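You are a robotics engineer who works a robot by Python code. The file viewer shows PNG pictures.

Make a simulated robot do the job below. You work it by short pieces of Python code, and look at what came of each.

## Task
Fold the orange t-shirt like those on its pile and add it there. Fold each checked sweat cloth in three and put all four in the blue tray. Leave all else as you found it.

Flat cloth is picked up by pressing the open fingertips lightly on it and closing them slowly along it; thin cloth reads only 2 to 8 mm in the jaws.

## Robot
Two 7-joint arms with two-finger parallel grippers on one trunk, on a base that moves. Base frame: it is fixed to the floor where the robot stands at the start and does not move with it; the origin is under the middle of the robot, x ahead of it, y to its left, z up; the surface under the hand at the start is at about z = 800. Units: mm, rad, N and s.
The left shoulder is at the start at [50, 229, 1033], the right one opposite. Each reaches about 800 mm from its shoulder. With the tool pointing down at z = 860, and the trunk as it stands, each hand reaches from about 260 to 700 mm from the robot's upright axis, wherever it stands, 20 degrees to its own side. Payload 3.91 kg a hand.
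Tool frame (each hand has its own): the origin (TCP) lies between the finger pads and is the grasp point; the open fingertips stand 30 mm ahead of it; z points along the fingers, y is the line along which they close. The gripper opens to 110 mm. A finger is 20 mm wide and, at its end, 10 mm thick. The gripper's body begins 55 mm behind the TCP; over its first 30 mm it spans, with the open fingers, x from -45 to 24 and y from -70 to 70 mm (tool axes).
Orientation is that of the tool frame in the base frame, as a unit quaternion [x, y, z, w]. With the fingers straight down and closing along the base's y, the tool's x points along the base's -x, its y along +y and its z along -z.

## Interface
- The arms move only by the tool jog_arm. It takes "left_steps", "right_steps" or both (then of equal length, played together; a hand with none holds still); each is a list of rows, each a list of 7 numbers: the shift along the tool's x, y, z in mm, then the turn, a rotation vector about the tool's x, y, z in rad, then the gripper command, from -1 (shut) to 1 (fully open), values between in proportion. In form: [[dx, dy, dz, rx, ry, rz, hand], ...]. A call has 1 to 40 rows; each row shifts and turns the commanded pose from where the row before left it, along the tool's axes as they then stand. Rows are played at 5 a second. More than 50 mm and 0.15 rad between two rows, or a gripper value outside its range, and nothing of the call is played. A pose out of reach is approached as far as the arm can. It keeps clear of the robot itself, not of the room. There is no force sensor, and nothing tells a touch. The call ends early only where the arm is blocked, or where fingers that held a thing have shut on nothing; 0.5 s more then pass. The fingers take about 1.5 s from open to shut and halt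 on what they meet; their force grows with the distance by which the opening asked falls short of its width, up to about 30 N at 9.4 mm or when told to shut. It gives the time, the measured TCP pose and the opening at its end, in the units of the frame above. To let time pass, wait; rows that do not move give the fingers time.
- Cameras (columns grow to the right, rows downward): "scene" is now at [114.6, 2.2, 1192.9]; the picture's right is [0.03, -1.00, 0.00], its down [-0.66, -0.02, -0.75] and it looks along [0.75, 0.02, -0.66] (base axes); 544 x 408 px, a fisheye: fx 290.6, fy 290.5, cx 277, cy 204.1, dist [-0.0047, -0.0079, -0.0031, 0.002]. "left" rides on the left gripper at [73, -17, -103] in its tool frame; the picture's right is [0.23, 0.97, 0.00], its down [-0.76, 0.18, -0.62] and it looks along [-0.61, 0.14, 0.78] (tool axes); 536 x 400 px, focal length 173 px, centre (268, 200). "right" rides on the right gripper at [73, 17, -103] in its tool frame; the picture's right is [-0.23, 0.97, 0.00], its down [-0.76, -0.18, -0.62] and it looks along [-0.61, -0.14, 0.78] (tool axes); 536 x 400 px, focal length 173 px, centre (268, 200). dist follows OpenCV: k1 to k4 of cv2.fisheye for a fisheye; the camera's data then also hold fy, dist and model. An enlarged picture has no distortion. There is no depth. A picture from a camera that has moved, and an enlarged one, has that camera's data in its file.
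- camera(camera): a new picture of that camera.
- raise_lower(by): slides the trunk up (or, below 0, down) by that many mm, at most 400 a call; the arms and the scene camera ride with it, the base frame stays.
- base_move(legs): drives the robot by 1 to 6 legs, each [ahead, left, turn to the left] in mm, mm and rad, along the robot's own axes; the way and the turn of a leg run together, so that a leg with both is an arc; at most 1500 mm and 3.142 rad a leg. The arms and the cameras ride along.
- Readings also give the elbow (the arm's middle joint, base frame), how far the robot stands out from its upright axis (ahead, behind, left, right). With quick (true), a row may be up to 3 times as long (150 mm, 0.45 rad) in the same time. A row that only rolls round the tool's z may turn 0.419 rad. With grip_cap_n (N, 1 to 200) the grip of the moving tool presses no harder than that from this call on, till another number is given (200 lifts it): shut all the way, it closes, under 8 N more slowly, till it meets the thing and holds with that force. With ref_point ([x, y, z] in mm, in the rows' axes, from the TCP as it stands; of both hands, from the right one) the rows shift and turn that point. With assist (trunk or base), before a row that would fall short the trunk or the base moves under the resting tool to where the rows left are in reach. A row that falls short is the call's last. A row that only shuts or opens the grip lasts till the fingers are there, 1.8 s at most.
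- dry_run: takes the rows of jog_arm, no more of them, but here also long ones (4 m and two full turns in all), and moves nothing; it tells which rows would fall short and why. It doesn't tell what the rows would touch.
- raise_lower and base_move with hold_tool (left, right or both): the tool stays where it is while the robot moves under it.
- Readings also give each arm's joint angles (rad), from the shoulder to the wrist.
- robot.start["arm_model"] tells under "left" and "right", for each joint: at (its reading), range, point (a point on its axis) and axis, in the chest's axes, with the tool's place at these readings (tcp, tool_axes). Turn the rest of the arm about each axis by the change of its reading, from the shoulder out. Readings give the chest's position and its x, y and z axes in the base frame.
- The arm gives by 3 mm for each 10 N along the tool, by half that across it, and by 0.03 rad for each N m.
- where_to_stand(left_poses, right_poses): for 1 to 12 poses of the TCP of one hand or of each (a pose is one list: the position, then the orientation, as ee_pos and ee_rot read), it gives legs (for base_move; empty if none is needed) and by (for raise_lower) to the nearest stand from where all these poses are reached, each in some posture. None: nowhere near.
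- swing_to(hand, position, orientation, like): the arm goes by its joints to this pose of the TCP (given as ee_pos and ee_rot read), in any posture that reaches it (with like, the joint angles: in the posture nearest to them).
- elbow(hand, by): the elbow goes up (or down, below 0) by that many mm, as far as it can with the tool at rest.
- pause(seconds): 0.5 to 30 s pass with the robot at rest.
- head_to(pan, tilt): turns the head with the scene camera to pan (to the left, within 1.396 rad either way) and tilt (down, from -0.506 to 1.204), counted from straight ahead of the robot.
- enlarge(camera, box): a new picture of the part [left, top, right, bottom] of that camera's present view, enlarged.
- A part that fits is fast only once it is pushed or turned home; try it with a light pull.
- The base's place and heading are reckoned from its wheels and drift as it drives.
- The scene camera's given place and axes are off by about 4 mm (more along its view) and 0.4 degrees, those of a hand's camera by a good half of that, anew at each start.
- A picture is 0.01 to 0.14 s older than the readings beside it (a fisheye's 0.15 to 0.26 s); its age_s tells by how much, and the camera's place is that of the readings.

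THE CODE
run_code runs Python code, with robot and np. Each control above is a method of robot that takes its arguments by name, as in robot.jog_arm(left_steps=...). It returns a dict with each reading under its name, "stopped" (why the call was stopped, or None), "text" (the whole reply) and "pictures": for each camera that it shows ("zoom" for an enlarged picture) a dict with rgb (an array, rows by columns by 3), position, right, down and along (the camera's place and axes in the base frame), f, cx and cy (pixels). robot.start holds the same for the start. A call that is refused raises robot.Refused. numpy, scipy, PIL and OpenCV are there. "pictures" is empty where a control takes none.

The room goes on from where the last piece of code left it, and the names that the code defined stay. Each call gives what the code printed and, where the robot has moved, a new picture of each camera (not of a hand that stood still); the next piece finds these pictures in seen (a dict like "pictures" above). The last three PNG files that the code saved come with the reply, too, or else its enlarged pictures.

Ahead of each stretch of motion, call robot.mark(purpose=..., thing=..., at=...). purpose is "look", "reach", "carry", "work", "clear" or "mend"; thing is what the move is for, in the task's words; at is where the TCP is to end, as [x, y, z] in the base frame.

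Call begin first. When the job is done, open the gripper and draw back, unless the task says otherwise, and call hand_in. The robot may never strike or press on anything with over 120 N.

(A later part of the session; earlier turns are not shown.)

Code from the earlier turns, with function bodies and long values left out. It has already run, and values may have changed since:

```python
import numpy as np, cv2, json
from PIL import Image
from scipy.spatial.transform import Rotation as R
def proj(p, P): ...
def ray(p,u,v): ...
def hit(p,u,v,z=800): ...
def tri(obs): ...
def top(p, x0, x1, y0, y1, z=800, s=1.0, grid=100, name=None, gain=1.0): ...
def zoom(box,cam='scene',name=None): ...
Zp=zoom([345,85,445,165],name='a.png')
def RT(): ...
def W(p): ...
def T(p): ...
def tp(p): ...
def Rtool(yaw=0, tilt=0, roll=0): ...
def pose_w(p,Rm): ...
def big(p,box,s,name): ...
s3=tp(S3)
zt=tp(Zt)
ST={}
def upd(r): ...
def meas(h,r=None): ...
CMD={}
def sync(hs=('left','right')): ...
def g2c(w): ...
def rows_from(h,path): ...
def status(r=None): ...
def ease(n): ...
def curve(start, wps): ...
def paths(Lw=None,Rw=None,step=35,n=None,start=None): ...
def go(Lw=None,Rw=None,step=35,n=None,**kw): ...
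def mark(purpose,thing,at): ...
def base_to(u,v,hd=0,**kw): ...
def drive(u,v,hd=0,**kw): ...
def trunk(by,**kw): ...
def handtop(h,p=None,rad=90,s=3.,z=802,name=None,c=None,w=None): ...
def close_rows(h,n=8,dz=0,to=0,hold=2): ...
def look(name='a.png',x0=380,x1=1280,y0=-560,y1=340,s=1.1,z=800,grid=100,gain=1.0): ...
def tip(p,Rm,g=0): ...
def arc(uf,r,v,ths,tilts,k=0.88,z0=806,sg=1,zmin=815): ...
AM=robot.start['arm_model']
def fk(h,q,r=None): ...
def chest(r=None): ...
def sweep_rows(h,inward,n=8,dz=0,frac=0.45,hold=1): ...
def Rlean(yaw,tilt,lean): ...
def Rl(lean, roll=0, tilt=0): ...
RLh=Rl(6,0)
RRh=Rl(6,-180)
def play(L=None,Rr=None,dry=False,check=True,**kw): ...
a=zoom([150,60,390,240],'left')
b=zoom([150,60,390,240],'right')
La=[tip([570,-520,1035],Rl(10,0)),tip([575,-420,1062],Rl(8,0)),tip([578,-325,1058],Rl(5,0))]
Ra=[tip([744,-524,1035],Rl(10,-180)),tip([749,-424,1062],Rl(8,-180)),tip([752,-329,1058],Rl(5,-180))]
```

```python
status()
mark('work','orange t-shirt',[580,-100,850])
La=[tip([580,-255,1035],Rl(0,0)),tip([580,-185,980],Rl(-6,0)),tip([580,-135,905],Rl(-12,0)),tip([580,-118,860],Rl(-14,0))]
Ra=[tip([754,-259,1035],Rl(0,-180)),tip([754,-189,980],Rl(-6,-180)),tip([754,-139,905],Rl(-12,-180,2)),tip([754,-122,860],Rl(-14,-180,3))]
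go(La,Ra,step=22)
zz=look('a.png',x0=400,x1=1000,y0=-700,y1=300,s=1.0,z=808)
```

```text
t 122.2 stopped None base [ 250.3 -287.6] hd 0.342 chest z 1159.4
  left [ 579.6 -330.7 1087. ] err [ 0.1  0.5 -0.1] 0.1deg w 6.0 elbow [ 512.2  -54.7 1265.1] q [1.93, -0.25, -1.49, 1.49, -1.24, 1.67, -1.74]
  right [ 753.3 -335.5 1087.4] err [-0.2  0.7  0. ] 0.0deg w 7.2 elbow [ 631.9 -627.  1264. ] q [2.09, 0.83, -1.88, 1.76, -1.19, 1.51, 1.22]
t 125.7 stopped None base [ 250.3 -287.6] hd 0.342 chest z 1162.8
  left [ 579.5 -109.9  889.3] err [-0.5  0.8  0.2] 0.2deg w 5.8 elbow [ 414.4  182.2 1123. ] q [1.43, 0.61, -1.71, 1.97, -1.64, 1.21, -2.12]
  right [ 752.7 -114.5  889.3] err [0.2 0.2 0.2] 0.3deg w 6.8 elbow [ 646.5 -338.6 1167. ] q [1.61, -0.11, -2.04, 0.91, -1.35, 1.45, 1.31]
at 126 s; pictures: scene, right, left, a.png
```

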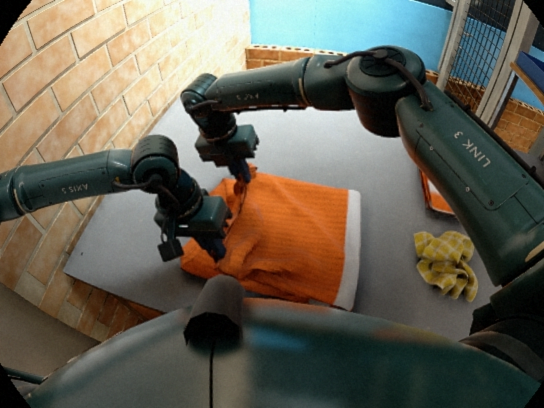

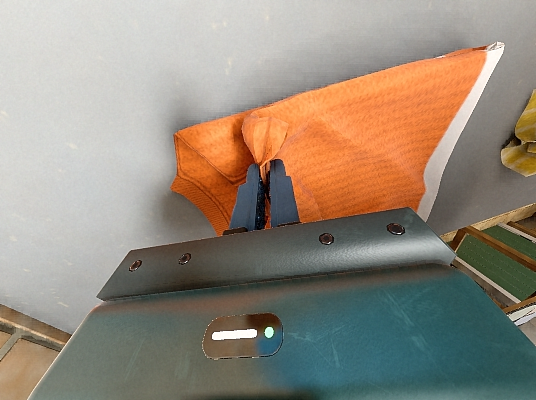

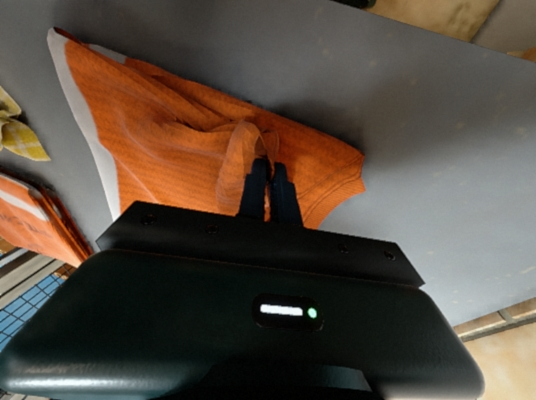

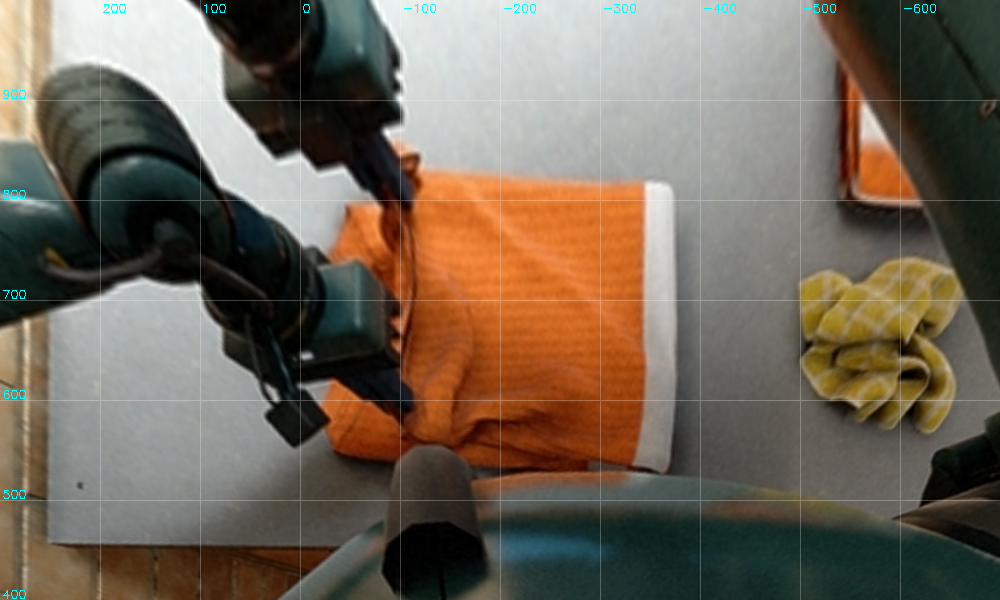

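```python
go([tip([574,-106,842],Rl(-15,0)),tip([571,-101,828],Rl(-16,0))],[tip([753,-115,842],Rl(-14,-180,3)),tip([752,-112,828],Rl(-14,-180,3))],n=5)
zz=look('a.png',x0=450,x1=900,y0=-450,y1=100,s=1.8,z=812,grid=50)
a=zoom([20,10,400,240],'left'); b=zoom([150,10,530,240],'right')
Image.fromarray(np.hstack([a['rgb'],b['rgb']])).save('b.png')
```

```text
t 127.3 stopped None base [ 250.3 -287.6] hd 0.342 chest z 1162.8
  left [570.6 -92.4 856.6] err [-0.4  0.4 -0.2] 0.2deg w 6.0 elbow [ 394.3  194.2 1106.8] q [1.36, 0.67, -1.74, 1.97, -1.68, 1.13, -2.2]
  right [ 750.6 -104.2  857.3] err [0.2 0.5 0.2] 0.4deg w 6.8 elbow [ 635.2 -322.3 1143.2] q [1.53, -0.17, -2.06, 0.8, -1.37, 1.42, 1.29]
at 127 s; pictures: scene, right, left, a.png, b.png
```

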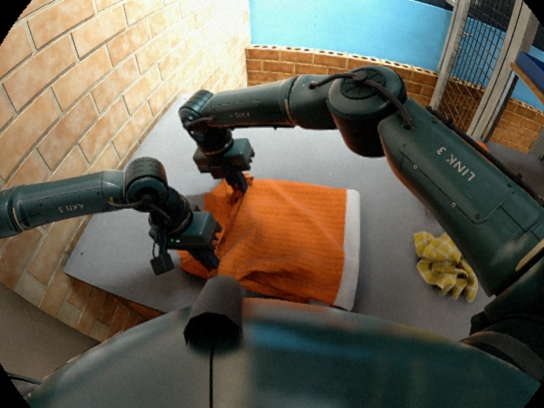

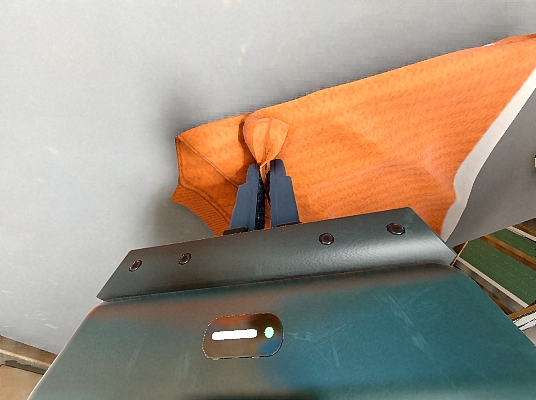

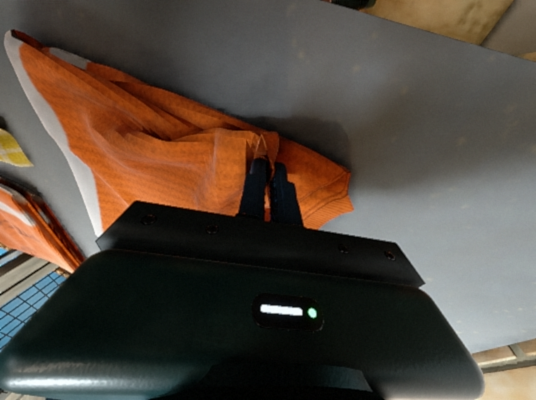

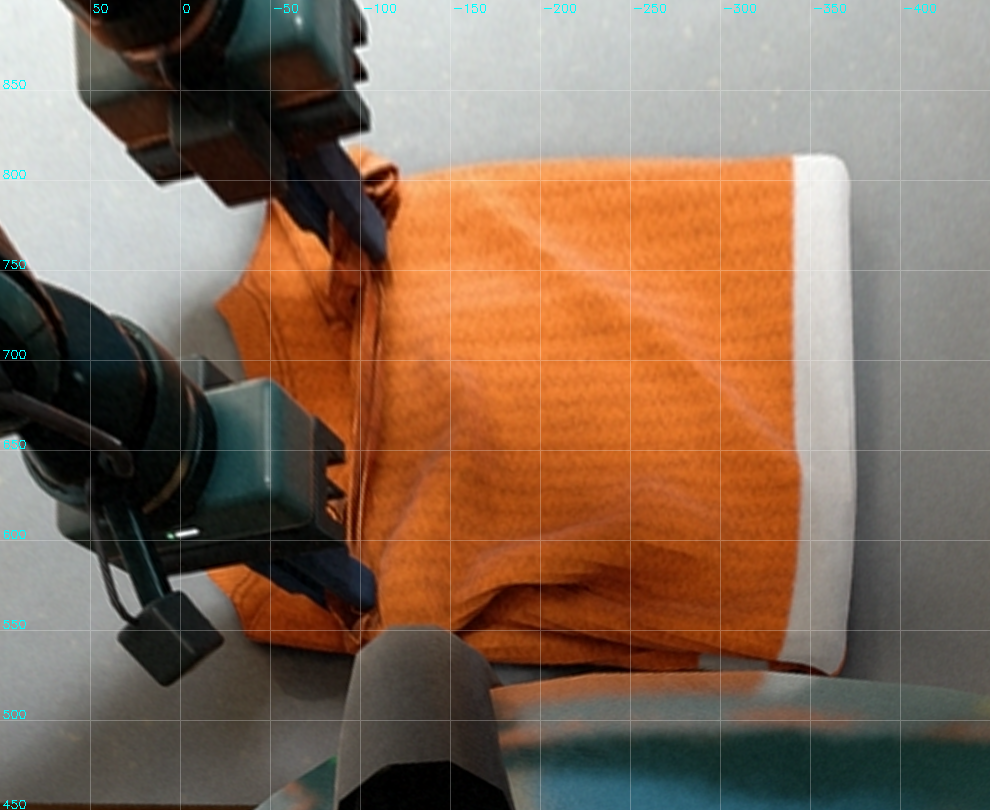

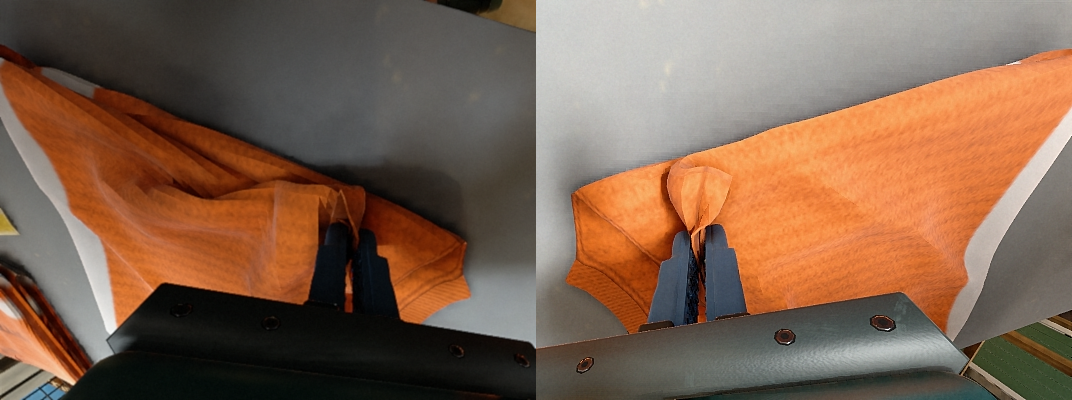

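```python
mark('clear','orange t-shirt',[570,-40,900])
La=[tip([571,-104,826],Rl(-8,0),20),tip([571,-106,821],Rl(0,0),28),tip([571,-70,820],Rl(4,0),28),tip([571,-35,821],Rl(6,0),28),tip([571,-30,850],Rl(6,0),24),tip([571,-70,885],Rl(4,0),20)]
Ra=[tip([752,-115,826],Rl(-8,-180,3),20),tip([752,-117,821],Rl(0,-180,3),28),tip([752,-80,820],Rl(6,-180,3),28),tip([752,-42,821],Rl(10,-180,3),28),tip([752,-38,850],Rl(10,-180,3),28),tip([752,-90,890],Rl(6,-180,3),30)]
L,Rr=paths(La,Ra,step=15); print(len(L)); play(L,Rr)
zz=look('a.png',x0=450,x1=900,y0=-450,y1=100,s=1.8,z=812,grid=50)
```

```text
17
t 131.3 stopped None base [ 250.3 -287.6] hd 0.342 chest z 1159.1
  left [570.7 -72.4 915.1] err [-0.3 -0.3  0.2] 0.2deg w 20.7 elbow [ 428.   173.6 1160.1] q [1.59, 0.56, -1.77, 2.03, -1.68, 1.45, -2.0]
  right [751.3 -93.  919.6] err [ 0.8  0.2 -0.2] 0.2deg w 30.1 elbow [ 668.2 -392.7 1188.9] q [1.69, 0.09, -1.95, 1.19, -1.35, 1.17, 1.4]
at 131 s; pictures: scene, right, left, a.png
```

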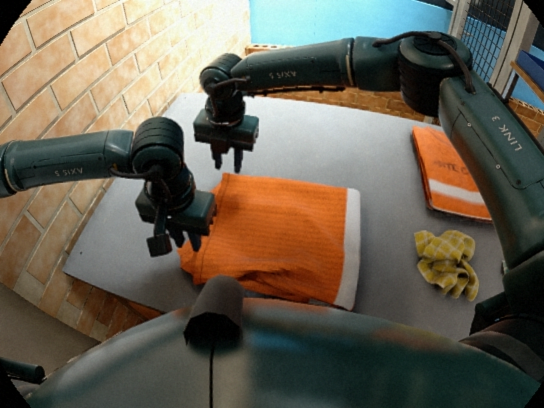

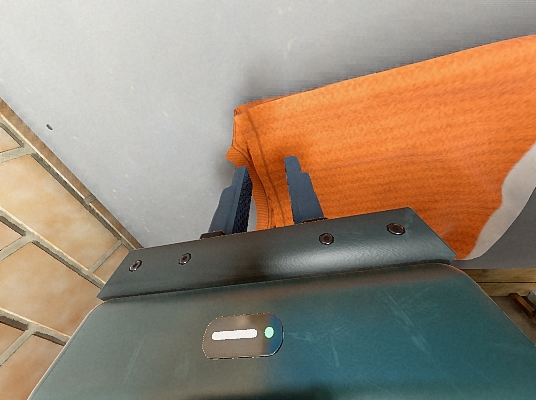

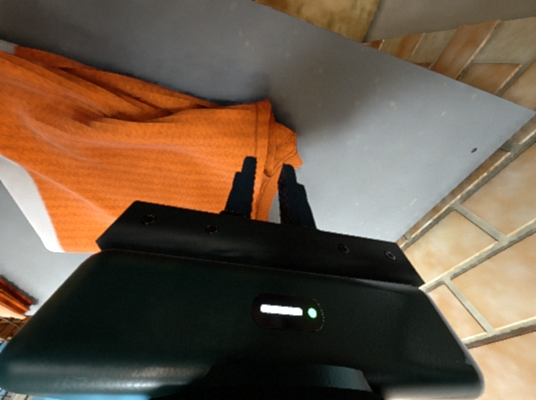

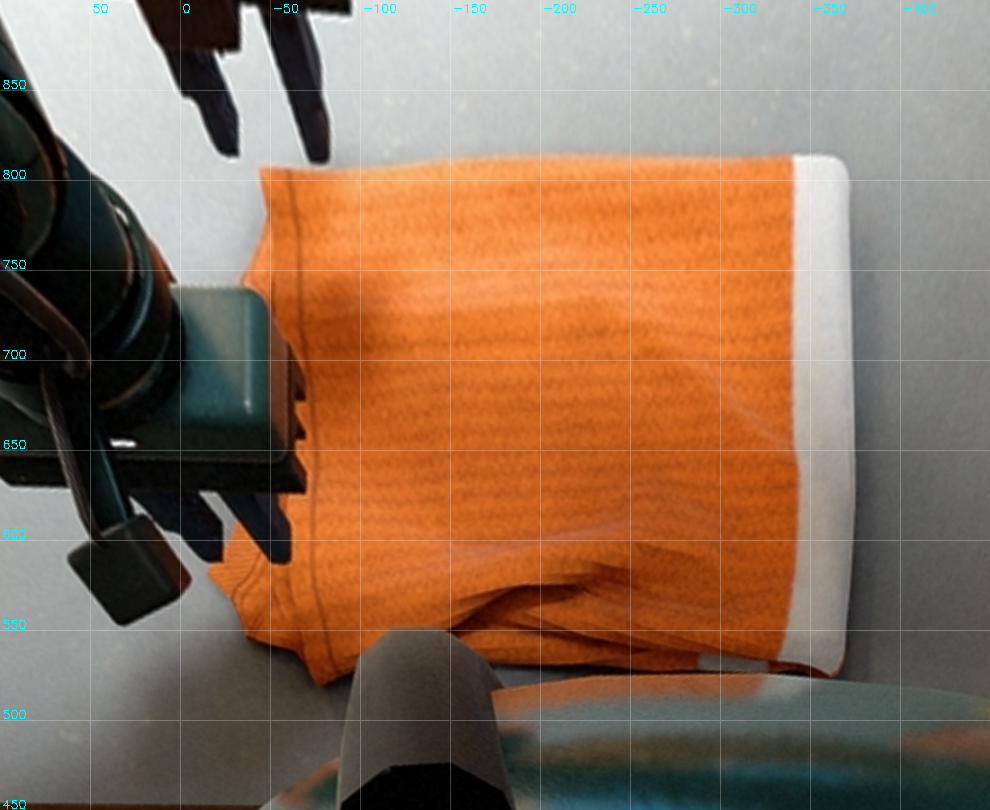

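```python
a=tp(zoom([0,20,300,200],'left',name='a.png'))
b=tp(zoom([190,235,370,320],name='b.png'))
```

```text
at 131 s; pictures: a.png, b.png
```

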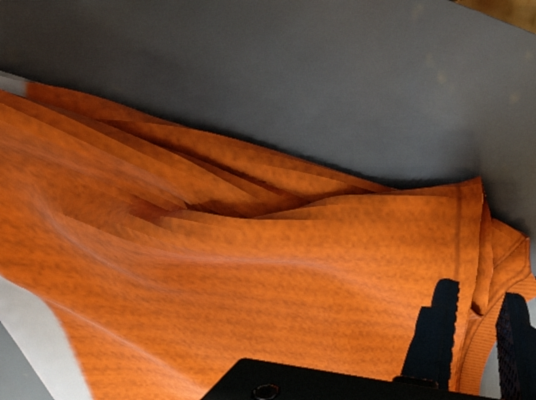

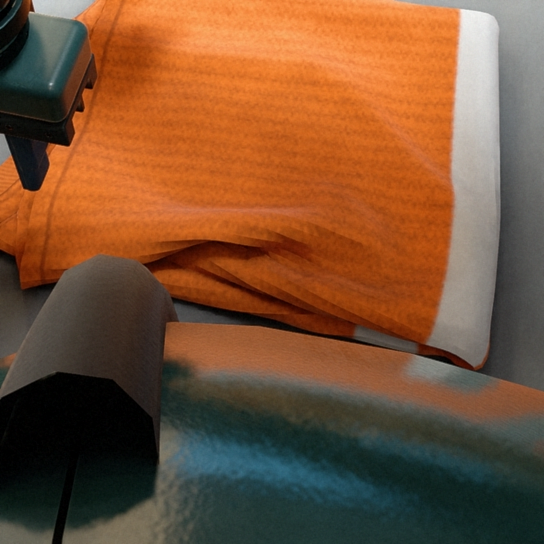

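```python
mark('reach','orange t-shirt',[765,-360,835])
drive(230,-480,0)
upd(robot.head_to(pan=-0.1,tilt=0.8))
zz=look('a.png',x0=420,x1=1220,y0=-900,y1=50,s=1.1,z=812,grid=50)
```

```text
t 133.6 stopped None base [ 231.3 -483.5] hd 0.004 chest z 1159.0
  left [ 603.8 -383.9  915.1] err [0. 0. 0.] 0.0deg w 20.7 elbow [ 551.1 -105.1 1160.1] q [1.59, 0.56, -1.77, 2.03, -1.68, 1.45, -2.0]
  right [ 766.9 -462.9  919.9] err [0. 0. 0.] 0.0deg w 30.1 elbow [ 588.8 -718.6 1189. ] q [1.69, 0.09, -1.95, 1.19, -1.35, 1.18, 1.4]
at 135 s; pictures: scene, right, left, a.png
```

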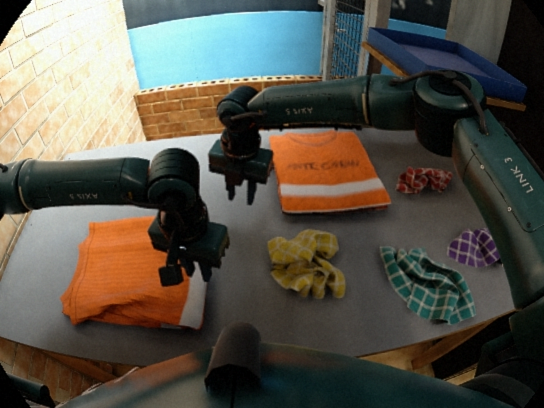

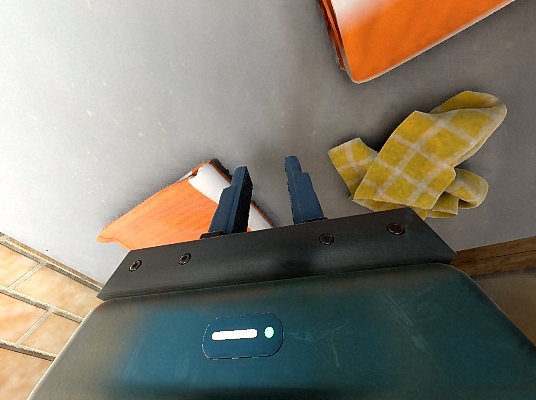

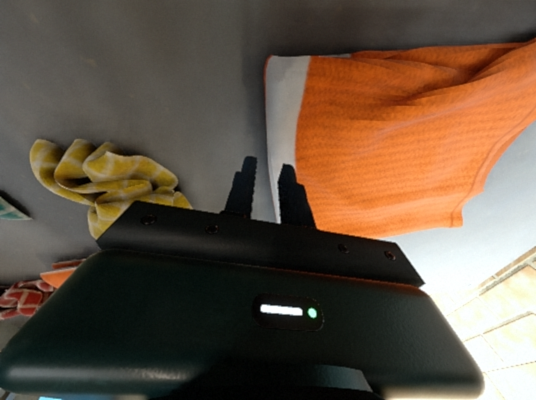

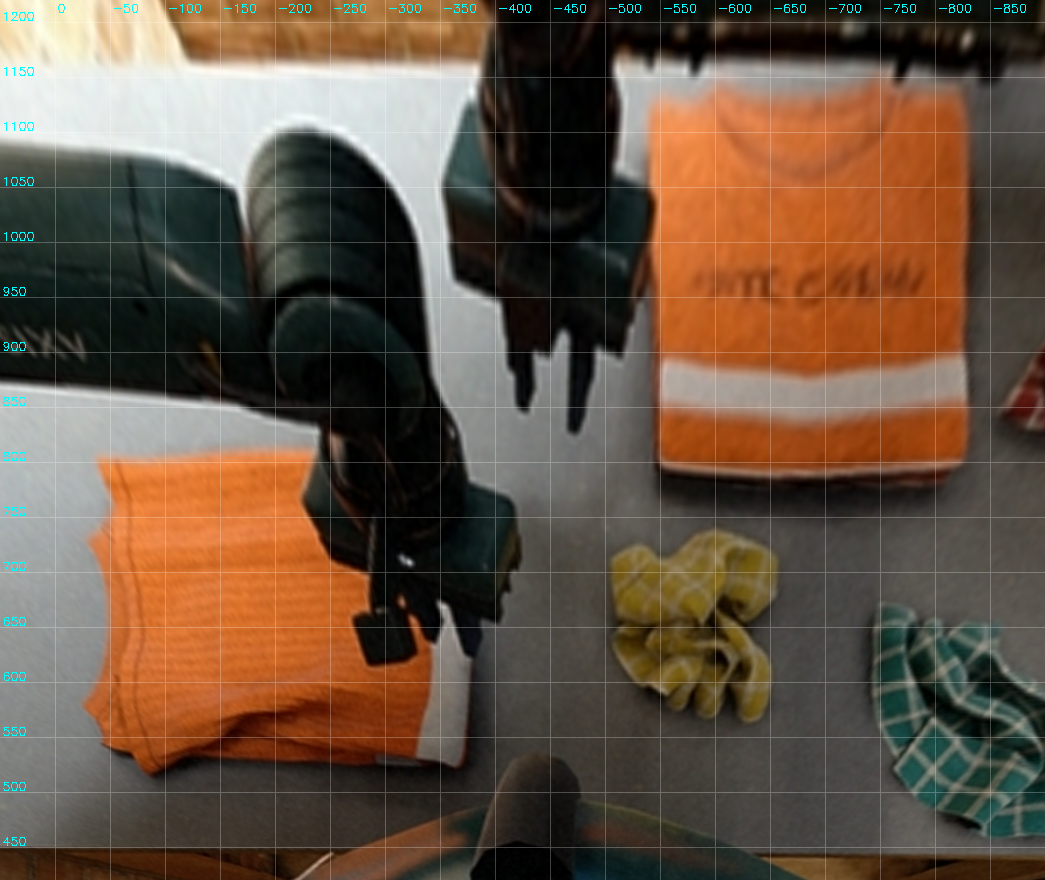

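```python
zp=tp(zoom([260,120,400,225],name='a.png'))
zt2=tp(zoom([350,15,535,120],name='b.png'))
zr=tp(zoom([300,0,420,100],'right',name='c.png'))
```

```text
at 135 s; pictures: a.png, b.png, c.png
```

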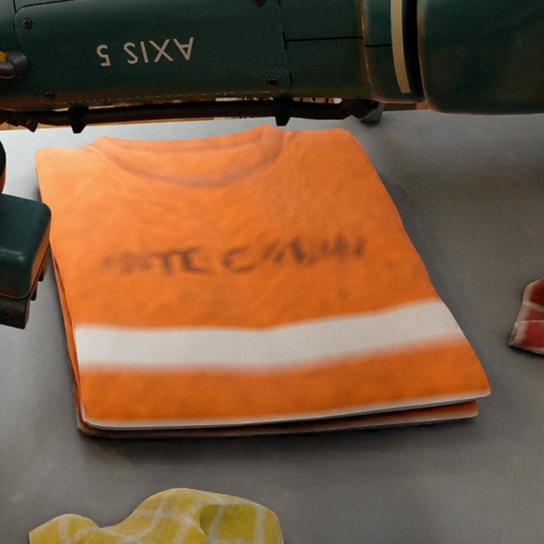

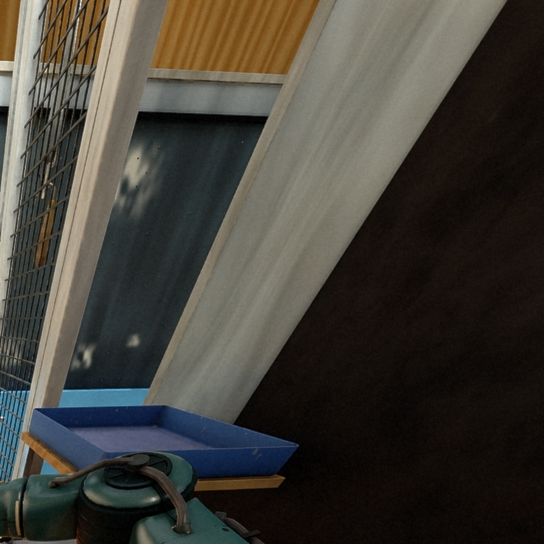

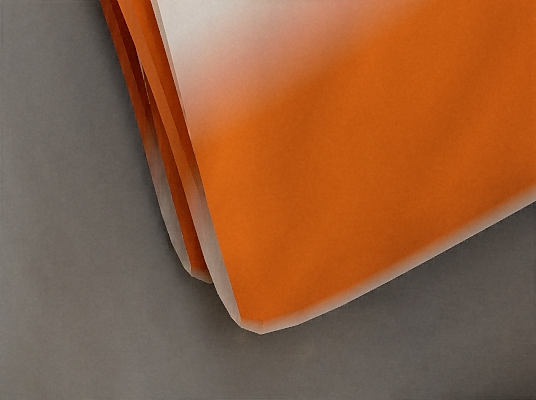

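```python
zp0=tp(Zp)
print('pile NL',tri([(zp,86,418),(zr,243,320)]))
print('pile NL',tri([(zp,86,418),(zp0,176,412)]))
print('pile NR',tri([(zp,491,392),(zp0,472,374)]))
print('pile FL',tri([(zp,36,150),(zp0,28,218)]))
print('collar R',tri([(zp,268,126),(zp0,205,191)]))
print('tray FR',tri([(zt2,299,445),(zt,347,320),(s3,360,161.5)]))
print('tray BR',tri([(zt2,164,405),(zt,172,267)]))
print('shelf FR',tri([(zt2,285,477),(zt,331,358)]))
print('tray BL',hit(zt2,35,408,1177),'shelf BL',hit(zt2,22,433,1125))
mark('reach','orange t-shirt',[765,-360,835])
RH=Rl(6,-180)
La=[tip([650,-345,900],Rl(2,30),28),tip([735,-335,895],Rl(4,110),36),tip([763,-356,870],Rl(6,175),42),tip([765,-360,840],RH,42)]
Ra=[tip([700,-555,905],Rl(4,-195),34),tip([585,-530,905],Rl(5,-186),38),tip([572,-400,880],RH,42),tip([572,-360,840],RH,42)]
L,Rr=paths(La,Ra,step=38); print(len(L))
print([int(np.linalg.norm(l[0][:2]-r[0][:2])) for l,r in zip(L,Rr)])
play(L,Rr,dry=True)
```

```text
pile NL (array([ 784.7, -551. ,  831. ]), [2.789096079978147, 2.789096079977801])
pile NL (array([ 810.2, -550.4,  807.9]), [3.660008224934661, 3.6600082249347006])
pile NR (array([ 813.5, -832.1,  803.7]), [5.108664455424477, 5.108664455424255])
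pile FL (array([1136.4, -543. ,  808. ]), [2.7280410105415323, 2.728041010541281])
collar R (array([1184.9, -767. ,  789.7]), [2.5545660468871505, 2.554566046886969])
tray FR (array([  832.1, -1158.4,  1171.6]), [12.063106503661375, 6.936756807181569, 6.382008078355754])
tray BR (array([ 1302.3, -1284.1,  1141.3]), [3.474014233770101, 3.474014233770138])
shelf FR (array([ 1050.9, -1521.6,  1027. ]), [0.47346950239946506, 0.47346950239965896])
tray BL [1112.4 -818.4 1177. ] shelf BL [1127.8 -806.5 1125. ]
31
[180, 181, 184, 190, 197, 205, 212, 216, 216, 214, 213, 213, 216, 221, 227, 233, 240, 244, 246, 244, 240, 233, 225, 218, 211, 204, 200, 196, 194, 193, 193]
every row is in reach
at 135 s; pictures: scene
```

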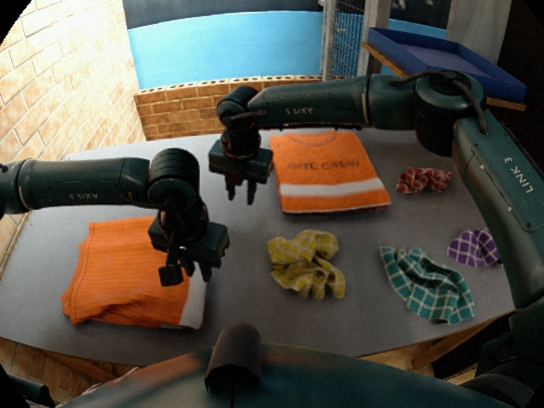

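```python
play(L,Rr)
Image.fromarray(np.hstack([handtop('left',z=812)[:540,:540],handtop('right',z=812)[:540,:540]])).save('a.png')
```

```text
t 141.3 stopped None base [ 231.2 -483.8] hd 0.004 chest z 1161.6
  left [ 764.6 -363.8  869.3] err [-0.4 -0.7 -0.5] 0.1deg w 42.1 elbow [ 572.6 -161.2 1124.9] q [1.46, 0.36, -1.73, 1.28, -1.68, 1.43, 0.94]
  right [ 571.6 -362.8  870.6] err [-0.4  0.3  0.8] 0.3deg w 42.1 elbow [ 585.5 -661.  1173.9] q [1.64, -0.1, -1.96, 1.61, -1.54, 1.07, 1.71]
at 141 s; pictures: scene, right, left, a.png
```

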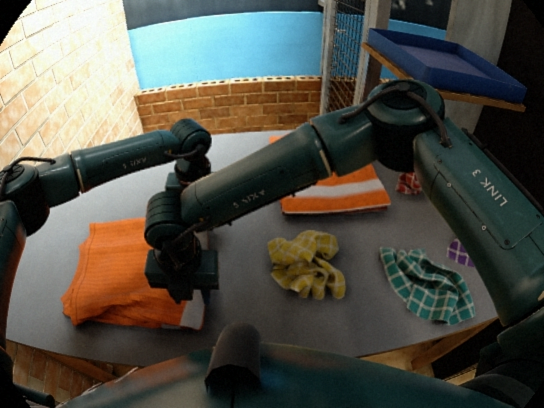

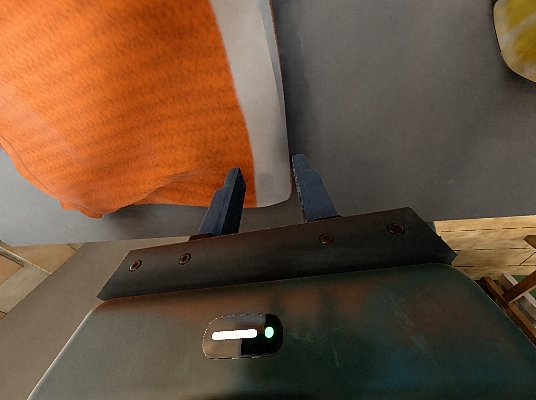

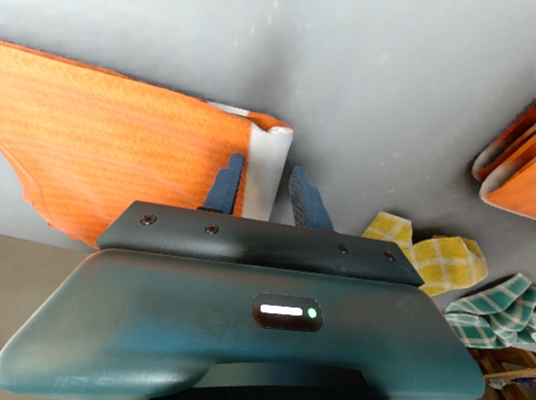

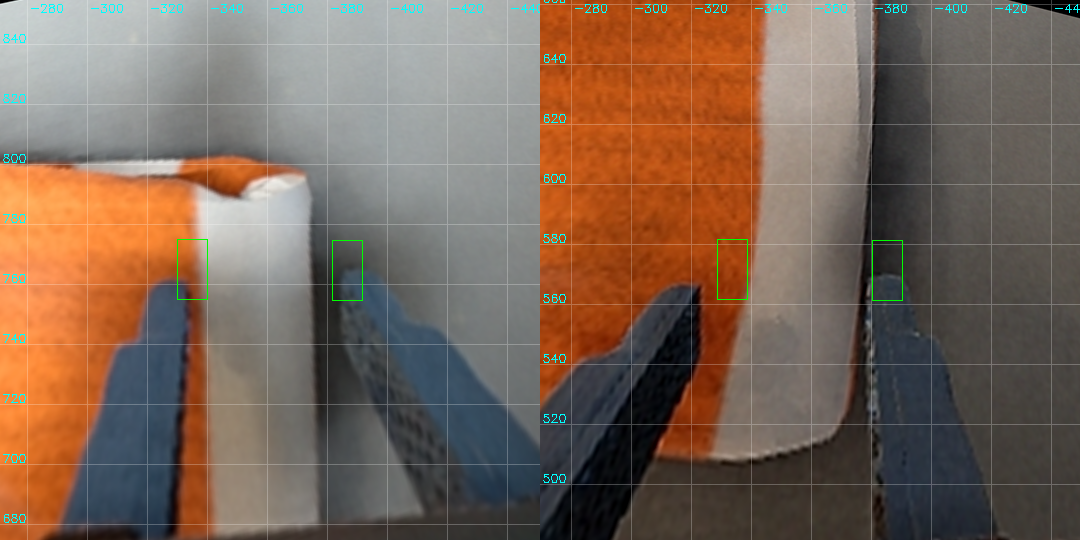

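```python
RH=Rl(10,-180)
go([tip([761,-360,826],RH,44),tip([761,-360,805],RH,44)],[tip([568,-361,826],RH,44),tip([568,-361,804],RH,44)],n=5)
a=zoom([170,100,370,250],'left'); b=zoom([170,100,370,250],'right')
Image.fromarray(np.hstack([a['rgb'],b['rgb']])).save('a.png')
```

```text
t 142.7 stopped None base [ 231.2 -483.8] hd 0.004 chest z 1158.5
  left [ 761.1 -366.1  836.1] err [ 0.1 -0.9  1.6] 0.4deg w 42.3 elbow [ 575.5 -179.1 1109.1] q [1.42, 0.3, -1.78, 1.23, -1.73, 1.43, 0.96]
  right [ 567.2 -366.9  834.8] err [-0.8 -0.7  1.3] 0.4deg w 42.3 elbow [ 587.  -670.4 1154. ] q [1.58, -0.07, -2.03, 1.64, -1.63, 0.94, 1.74]
at 143 s; pictures: scene, right, left, a.png
```

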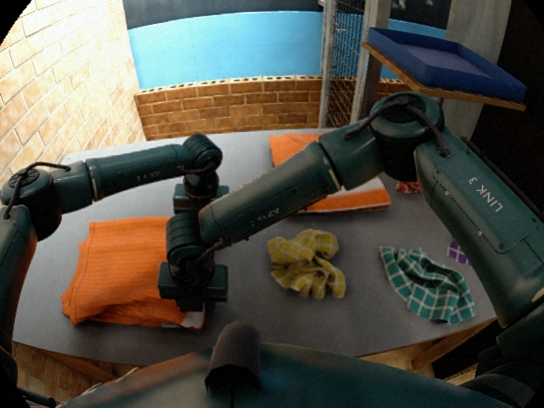

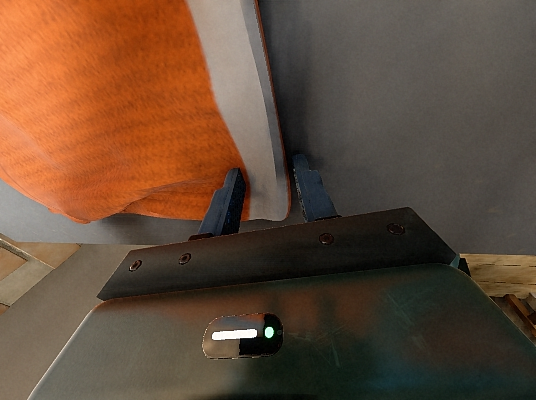

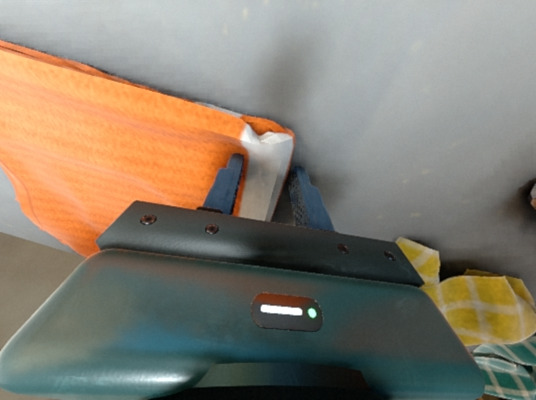

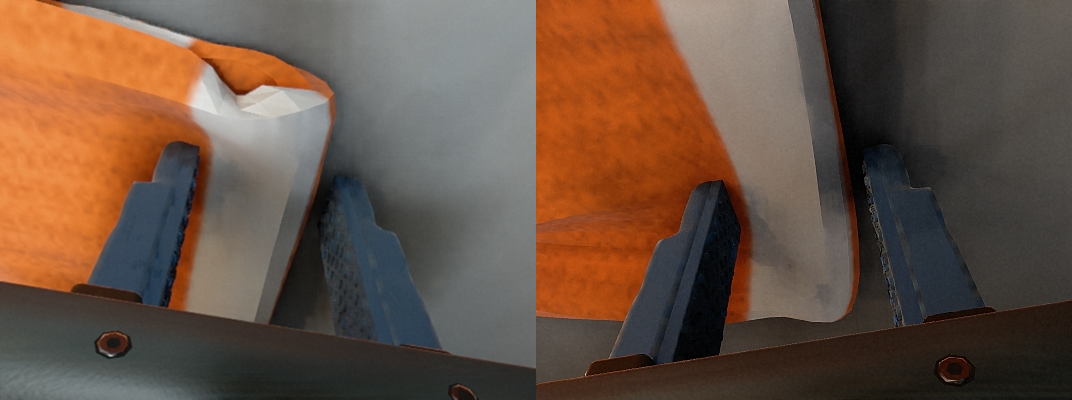

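```python
play(sweep_rows('left',(0,1),dz=-1,n=8,frac=0.33,hold=2),sweep_rows('right',(0,1),dz=-1,n=8,frac=0.33,hold=2))
mark('carry','orange t-shirt',[800,-680,860])
go([(CMD['left'][0]+[0,8,55],RH,0)],[(CMD['right'][0]+[0,8,55],RH,0)],n=5)
a=zoom([130,50,400,250],'left'); b=zoom([130,50,400,250],'right')
Image.fromarray(np.hstack([a['rgb'],b['rgb']])).save('a.png')
```

```text
t 144.7 stopped None base [ 231.2 -483.9] hd 0.003 chest z 1158.3
  left [ 761.5 -353.7  839.1] err [ 0.5 -3.   5.6] 0.4deg w 7.5 elbow [ 572.5 -167.4 1110.9] q [1.43, 0.34, -1.78, 1.25, -1.73, 1.42, 0.95]
  right [ 567.6 -353.2  836.9] err [-0.4 -1.5  4.4] 0.4deg w 8.4 elbow [ 585.2 -657.8 1152. ] q [1.58, -0.11, -2.01, 1.59, -1.61, 0.95, 1.73]
t 146.2 stopped None base [ 231.2 -483.8] hd 0.004 chest z 1158.4
  left [ 760.4 -342.9  888.8] err [-0.6 -0.2  0.3] 0.1deg w 7.3 elbow [ 570.7 -150.7 1136.9] q [1.51, 0.4, -1.74, 1.33, -1.68, 1.51, 0.95]
  right [ 567.5 -344.7  887.9] err [-0.5 -1.   0.4] 0.2deg w 7.5 elbow [ 585.1 -658.9 1179. ] q [1.66, -0.11, -1.92, 1.62, -1.52, 1.04, 1.72]
at 147 s; pictures: scene, right, left, a.png
```

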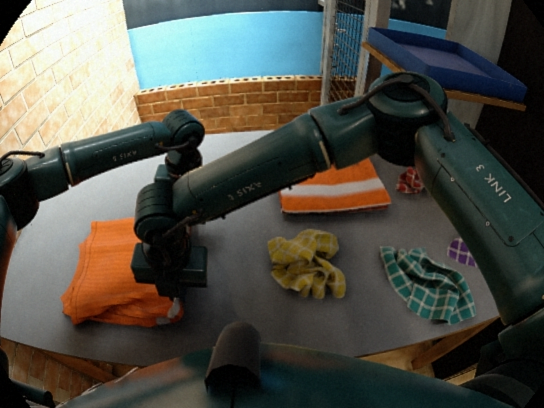

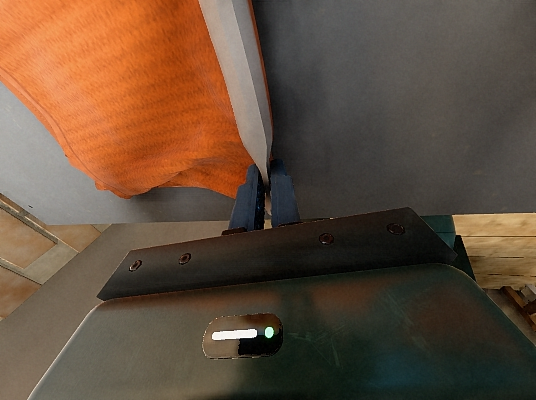

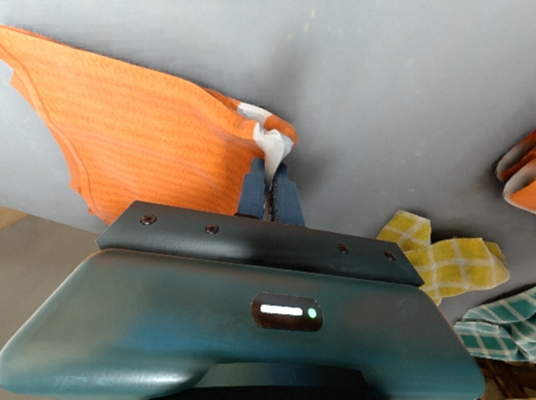

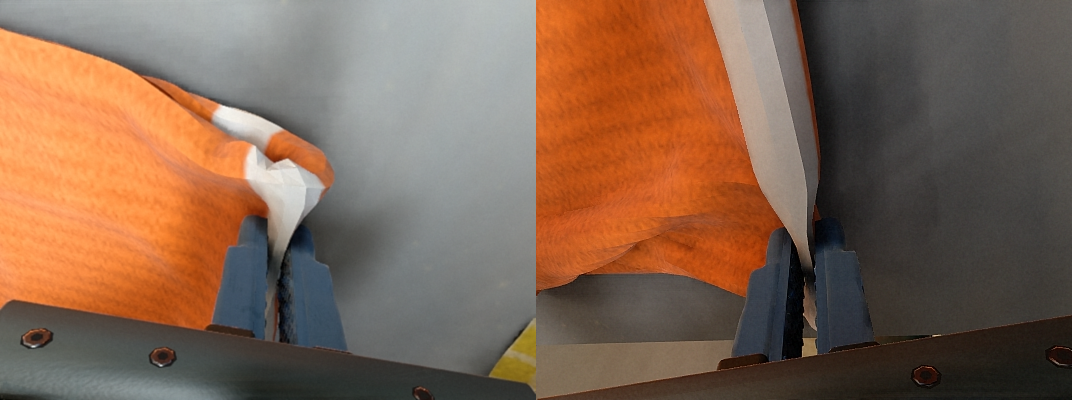

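```python
La=[tip([761,-328,960],Rl(8,-180)),tip([761,-325,1050],Rl(4,-180)),tip([761,-330,1120],Rl(2,-180))]
Ra=[tip([568,-329,960],Rl(8,-180)),tip([568,-326,1050],Rl(4,-180)),tip([568,-331,1120],Rl(2,-180))]
go(La,Ra,step=22)
trunk(100)
```

```text
t 153.5 stopped None base [ 231.2 -483.8] hd 0.004 chest z 1159.4
  left [ 761.1 -331.5 1149.7] err [ 0.1 -0.5 -0.3] 0.3deg w 7.3 elbow [ 548.1 -141.1 1263.9] q [1.94, 0.43, -1.59, 1.22, -1.32, 1.84, 0.81]
  right [ 568.2 -333.2 1151.1] err [ 0.2 -1.2  1.1] 0.3deg w 7.5 elbow [ 544.1 -638.6 1304.9] q [2.07, -0.17, -1.5, 1.33, -1.08, 1.62, 1.55]
t 155.3 stopped None base [ 231.2 -483.8] hd 0.004 chest z 1259.3
  left [ 761.8 -331.8 1248.9] err [0. 0. 0.] 0.0deg w 7.3 elbow [ 548.1 -140.9 1365. ] q [1.94, 0.43, -1.6, 1.22, -1.32, 1.83, 0.81]
  right [ 568.6 -333.5 1249.6] err [0. 0. 0.] 0.0deg w 7.5 elbow [ 543.2 -638.3 1407. ] q [2.08, -0.17, -1.52, 1.34, -1.07, 1.61, 1.54]
at 155 s; pictures: scene, right, left
```

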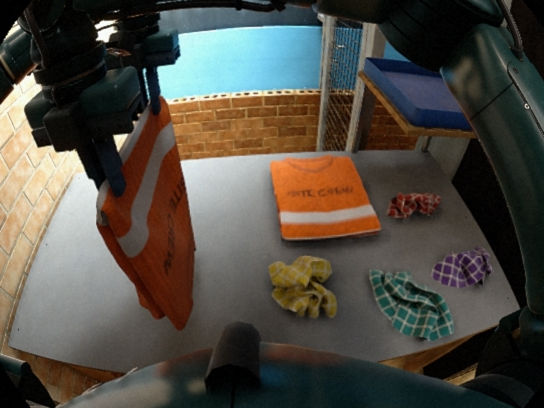

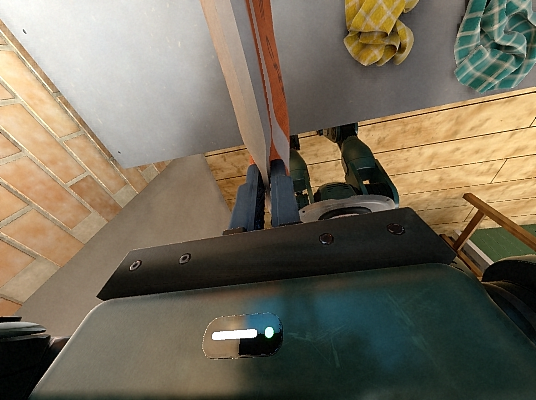

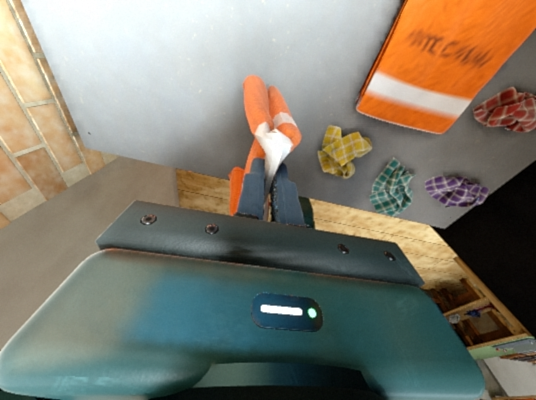

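```python
zt3=tp(zoom([345,45,485,150],name='a.png'))
zp3=tp(zoom([255,140,395,250],name='b.png'))
def duo(c,psi,lean,half=96.5,dz=0):
    Rz=R.from_euler('z',psi,degrees=True).as_matrix(); d=Rz@np.array([half,0,0]); c=np.array(c,float)
    Rm=Rz@Rl(lean,-180)
    return tip(c+d+[0,0,dz],Rm),tip(c-d-[0,0,dz],Rm)
ks=[duo([665+95*f,-331-150*f,1219],90*f,2-42*f) for f in np.linspace(0,1,7)[1:]]
L,Rr=paths([k[0] for k in ks],[k[1] for k in ks],step=26); print(len(L)); play(L,Rr)
```

```text
21
t 160.7 stopped None base [ 231.2 -483.8] hd 0.004 chest z 1259.3
  left [ 740.4 -384.7 1242.7] err [-0.3 -0.2  0.7] 0.5deg w 7.0 elbow [ 520.7  -99.1 1376. ] q [2.03, 0.58, -1.68, 1.91, -1.85, 1.4, 2.92]
  right [ 739.8 -577.2 1242.6] err [-1.   0.3  0.6] 0.2deg w 7.2 elbow [ 523.2 -862.9 1380.8] q [2.04, 0.57, -1.7, 1.91, -1.84, 1.4, -0.2]
at 161 s; pictures: scene, right, left, a.png, b.png
```

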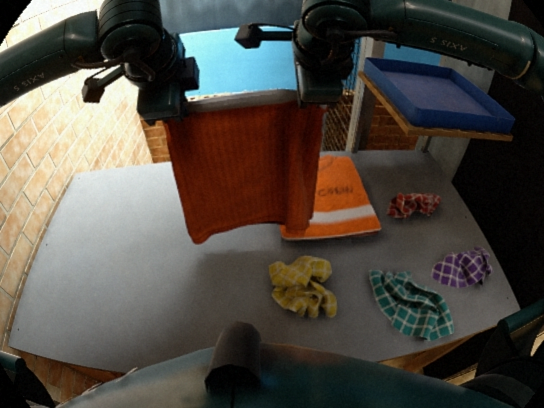

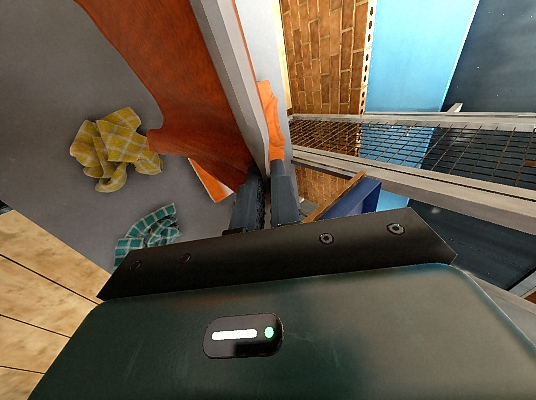

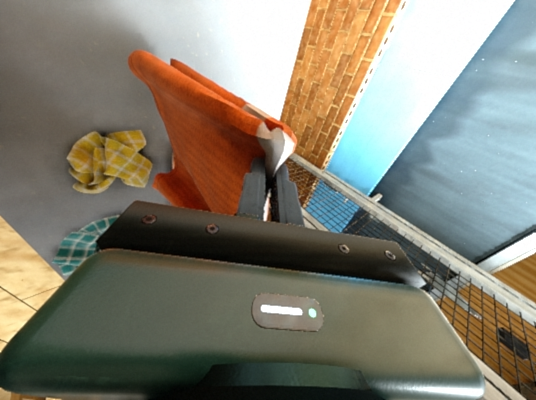

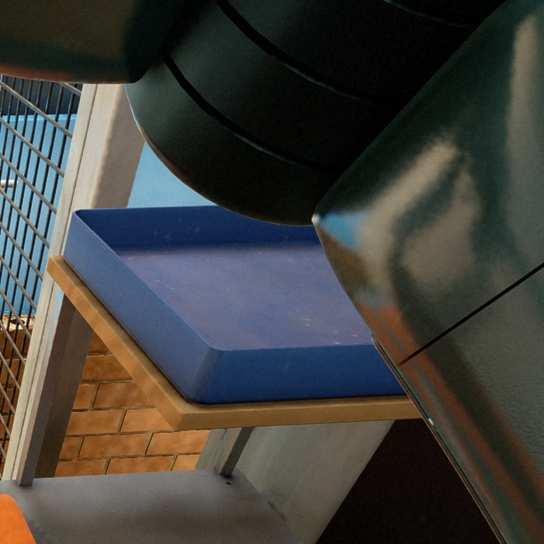

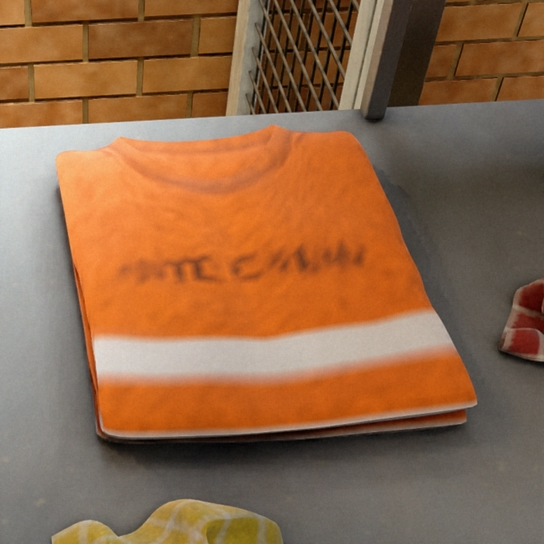

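```python
print('tray BL',tri([(zt2,35,408),(zt3,74,210)]))
print('shelf BL',tri([(zt2,22,433),(zt3,48,258)]))
for z_ in (1125,1130): print('shelf FL',hit(zt3,182,414,z_),'BL',hit(zt3,48,258,z_))
print('tray FL',hit(zt3,213,350,1177),hit(zt3,74,210,1177))
print('post foot',hit(zp3,373,120,800),'table back',hit(zp3,100,122,800))
for n_,a_,b_ in [('NL',(86,418),(103,430)),('NR',(491,392),(477,402)),('FL',(36,150),(57,153)),('colR',(268,126),(275,125)),('colL',(103,137),(121,137)),('FR',(347,130),(352,132))]:
    print(n_,tri([(zp,*a_),(zp3,*b_)])[0],hit(zp3,*b_,828))
from scipy.optimize import least_squares
def fkfull(h,q):
    return fk(h,q)
def ik(h,p,Rm,q0,c,C,w_el=0.02):
    m=AM[h]; lo,hi=np.array(m['range']).T; lo=lo+0.03; hi=hi-0.03
    pl=C.T@(np.asarray(p)-c); Rl_=C.T@Rm
    q0=np.clip(q0,lo+1e-4,hi-1e-4)
    def f(q):
        t,ax,pts=fk(h,q)
        U,_,Vt=np.linalg.svd(ax); ax=U@Vt
        return np.r_[(t-pl),300*R.from_matrix(ax@Rl_.T).as_rotvec(),1.0*(q-q0)]
    s=least_squares(f,q0,bounds=(lo,hi),xtol=1e-6,ftol=1e-6)
    t,ax,pts=fk(h,s.x); e=f(s.x)
    return s.x,np.linalg.norm(e[:6]),(C@pts.T).T+c
def simulate(h,path,base,q0=None,verbose=False):
    u0,v0,hd,cz=base; c=np.array([u0,v0,cz]); C=R.from_euler('z',hd,degrees=True).as_matrix()
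    q=np.array(q0 if q0 is not None else ST['r'][h+'_joint angles']); out=[]
    for p,Rm,g in path:
        q,e,pts=ik(h,p,Rm,q,c,C); out.append((q.copy(),e,pts))
        if verbose: print(p,'err %.1f'%e,np.round(q,2).tolist(),'elb',pts[3],'wr',pts[5])
    return out
```

```text
tray BL (array([1170.9, -842.2, 1166.8]), [0.9569092551060826, 0.9569092551059734])
shelf BL (array([1189.9, -830.9, 1110.3]), [0.4579803119009195, 0.45798031190095295])
shelf FL [ 807.6 -814.4 1125. ] BL [1148.7 -814.  1125. ]
shelf FL [ 799.4 -808.8 1130. ] BL [1134.6 -808.3 1130. ]
tray FL [ 808.4 -819.2 1177. ] [1136.9 -826.9 1177. ]
post foot [1159.3 -855.7  800. ] table back [1181.5 -589.5  800. ]
NL [ 778.6 -547.5  836.8] [ 785.3 -548.3  828. ]
NR [ 786.  -816.6  826.4] [ 784.8 -815.7  828. ]
FL [1101.1 -541.2  827.2] [1100.  -541.3  828. ]
colR [1142.9 -753.3  812.9] [1122.9 -746.2  828. ]
colL [1136.7 -603.7  814.2] [1118.2 -601.6  828. ]
FR [1108.2 -814.7  826.2] [1105.5 -814.4  828. ]
at 161 s; pictures: none, as the robot has not moved
```

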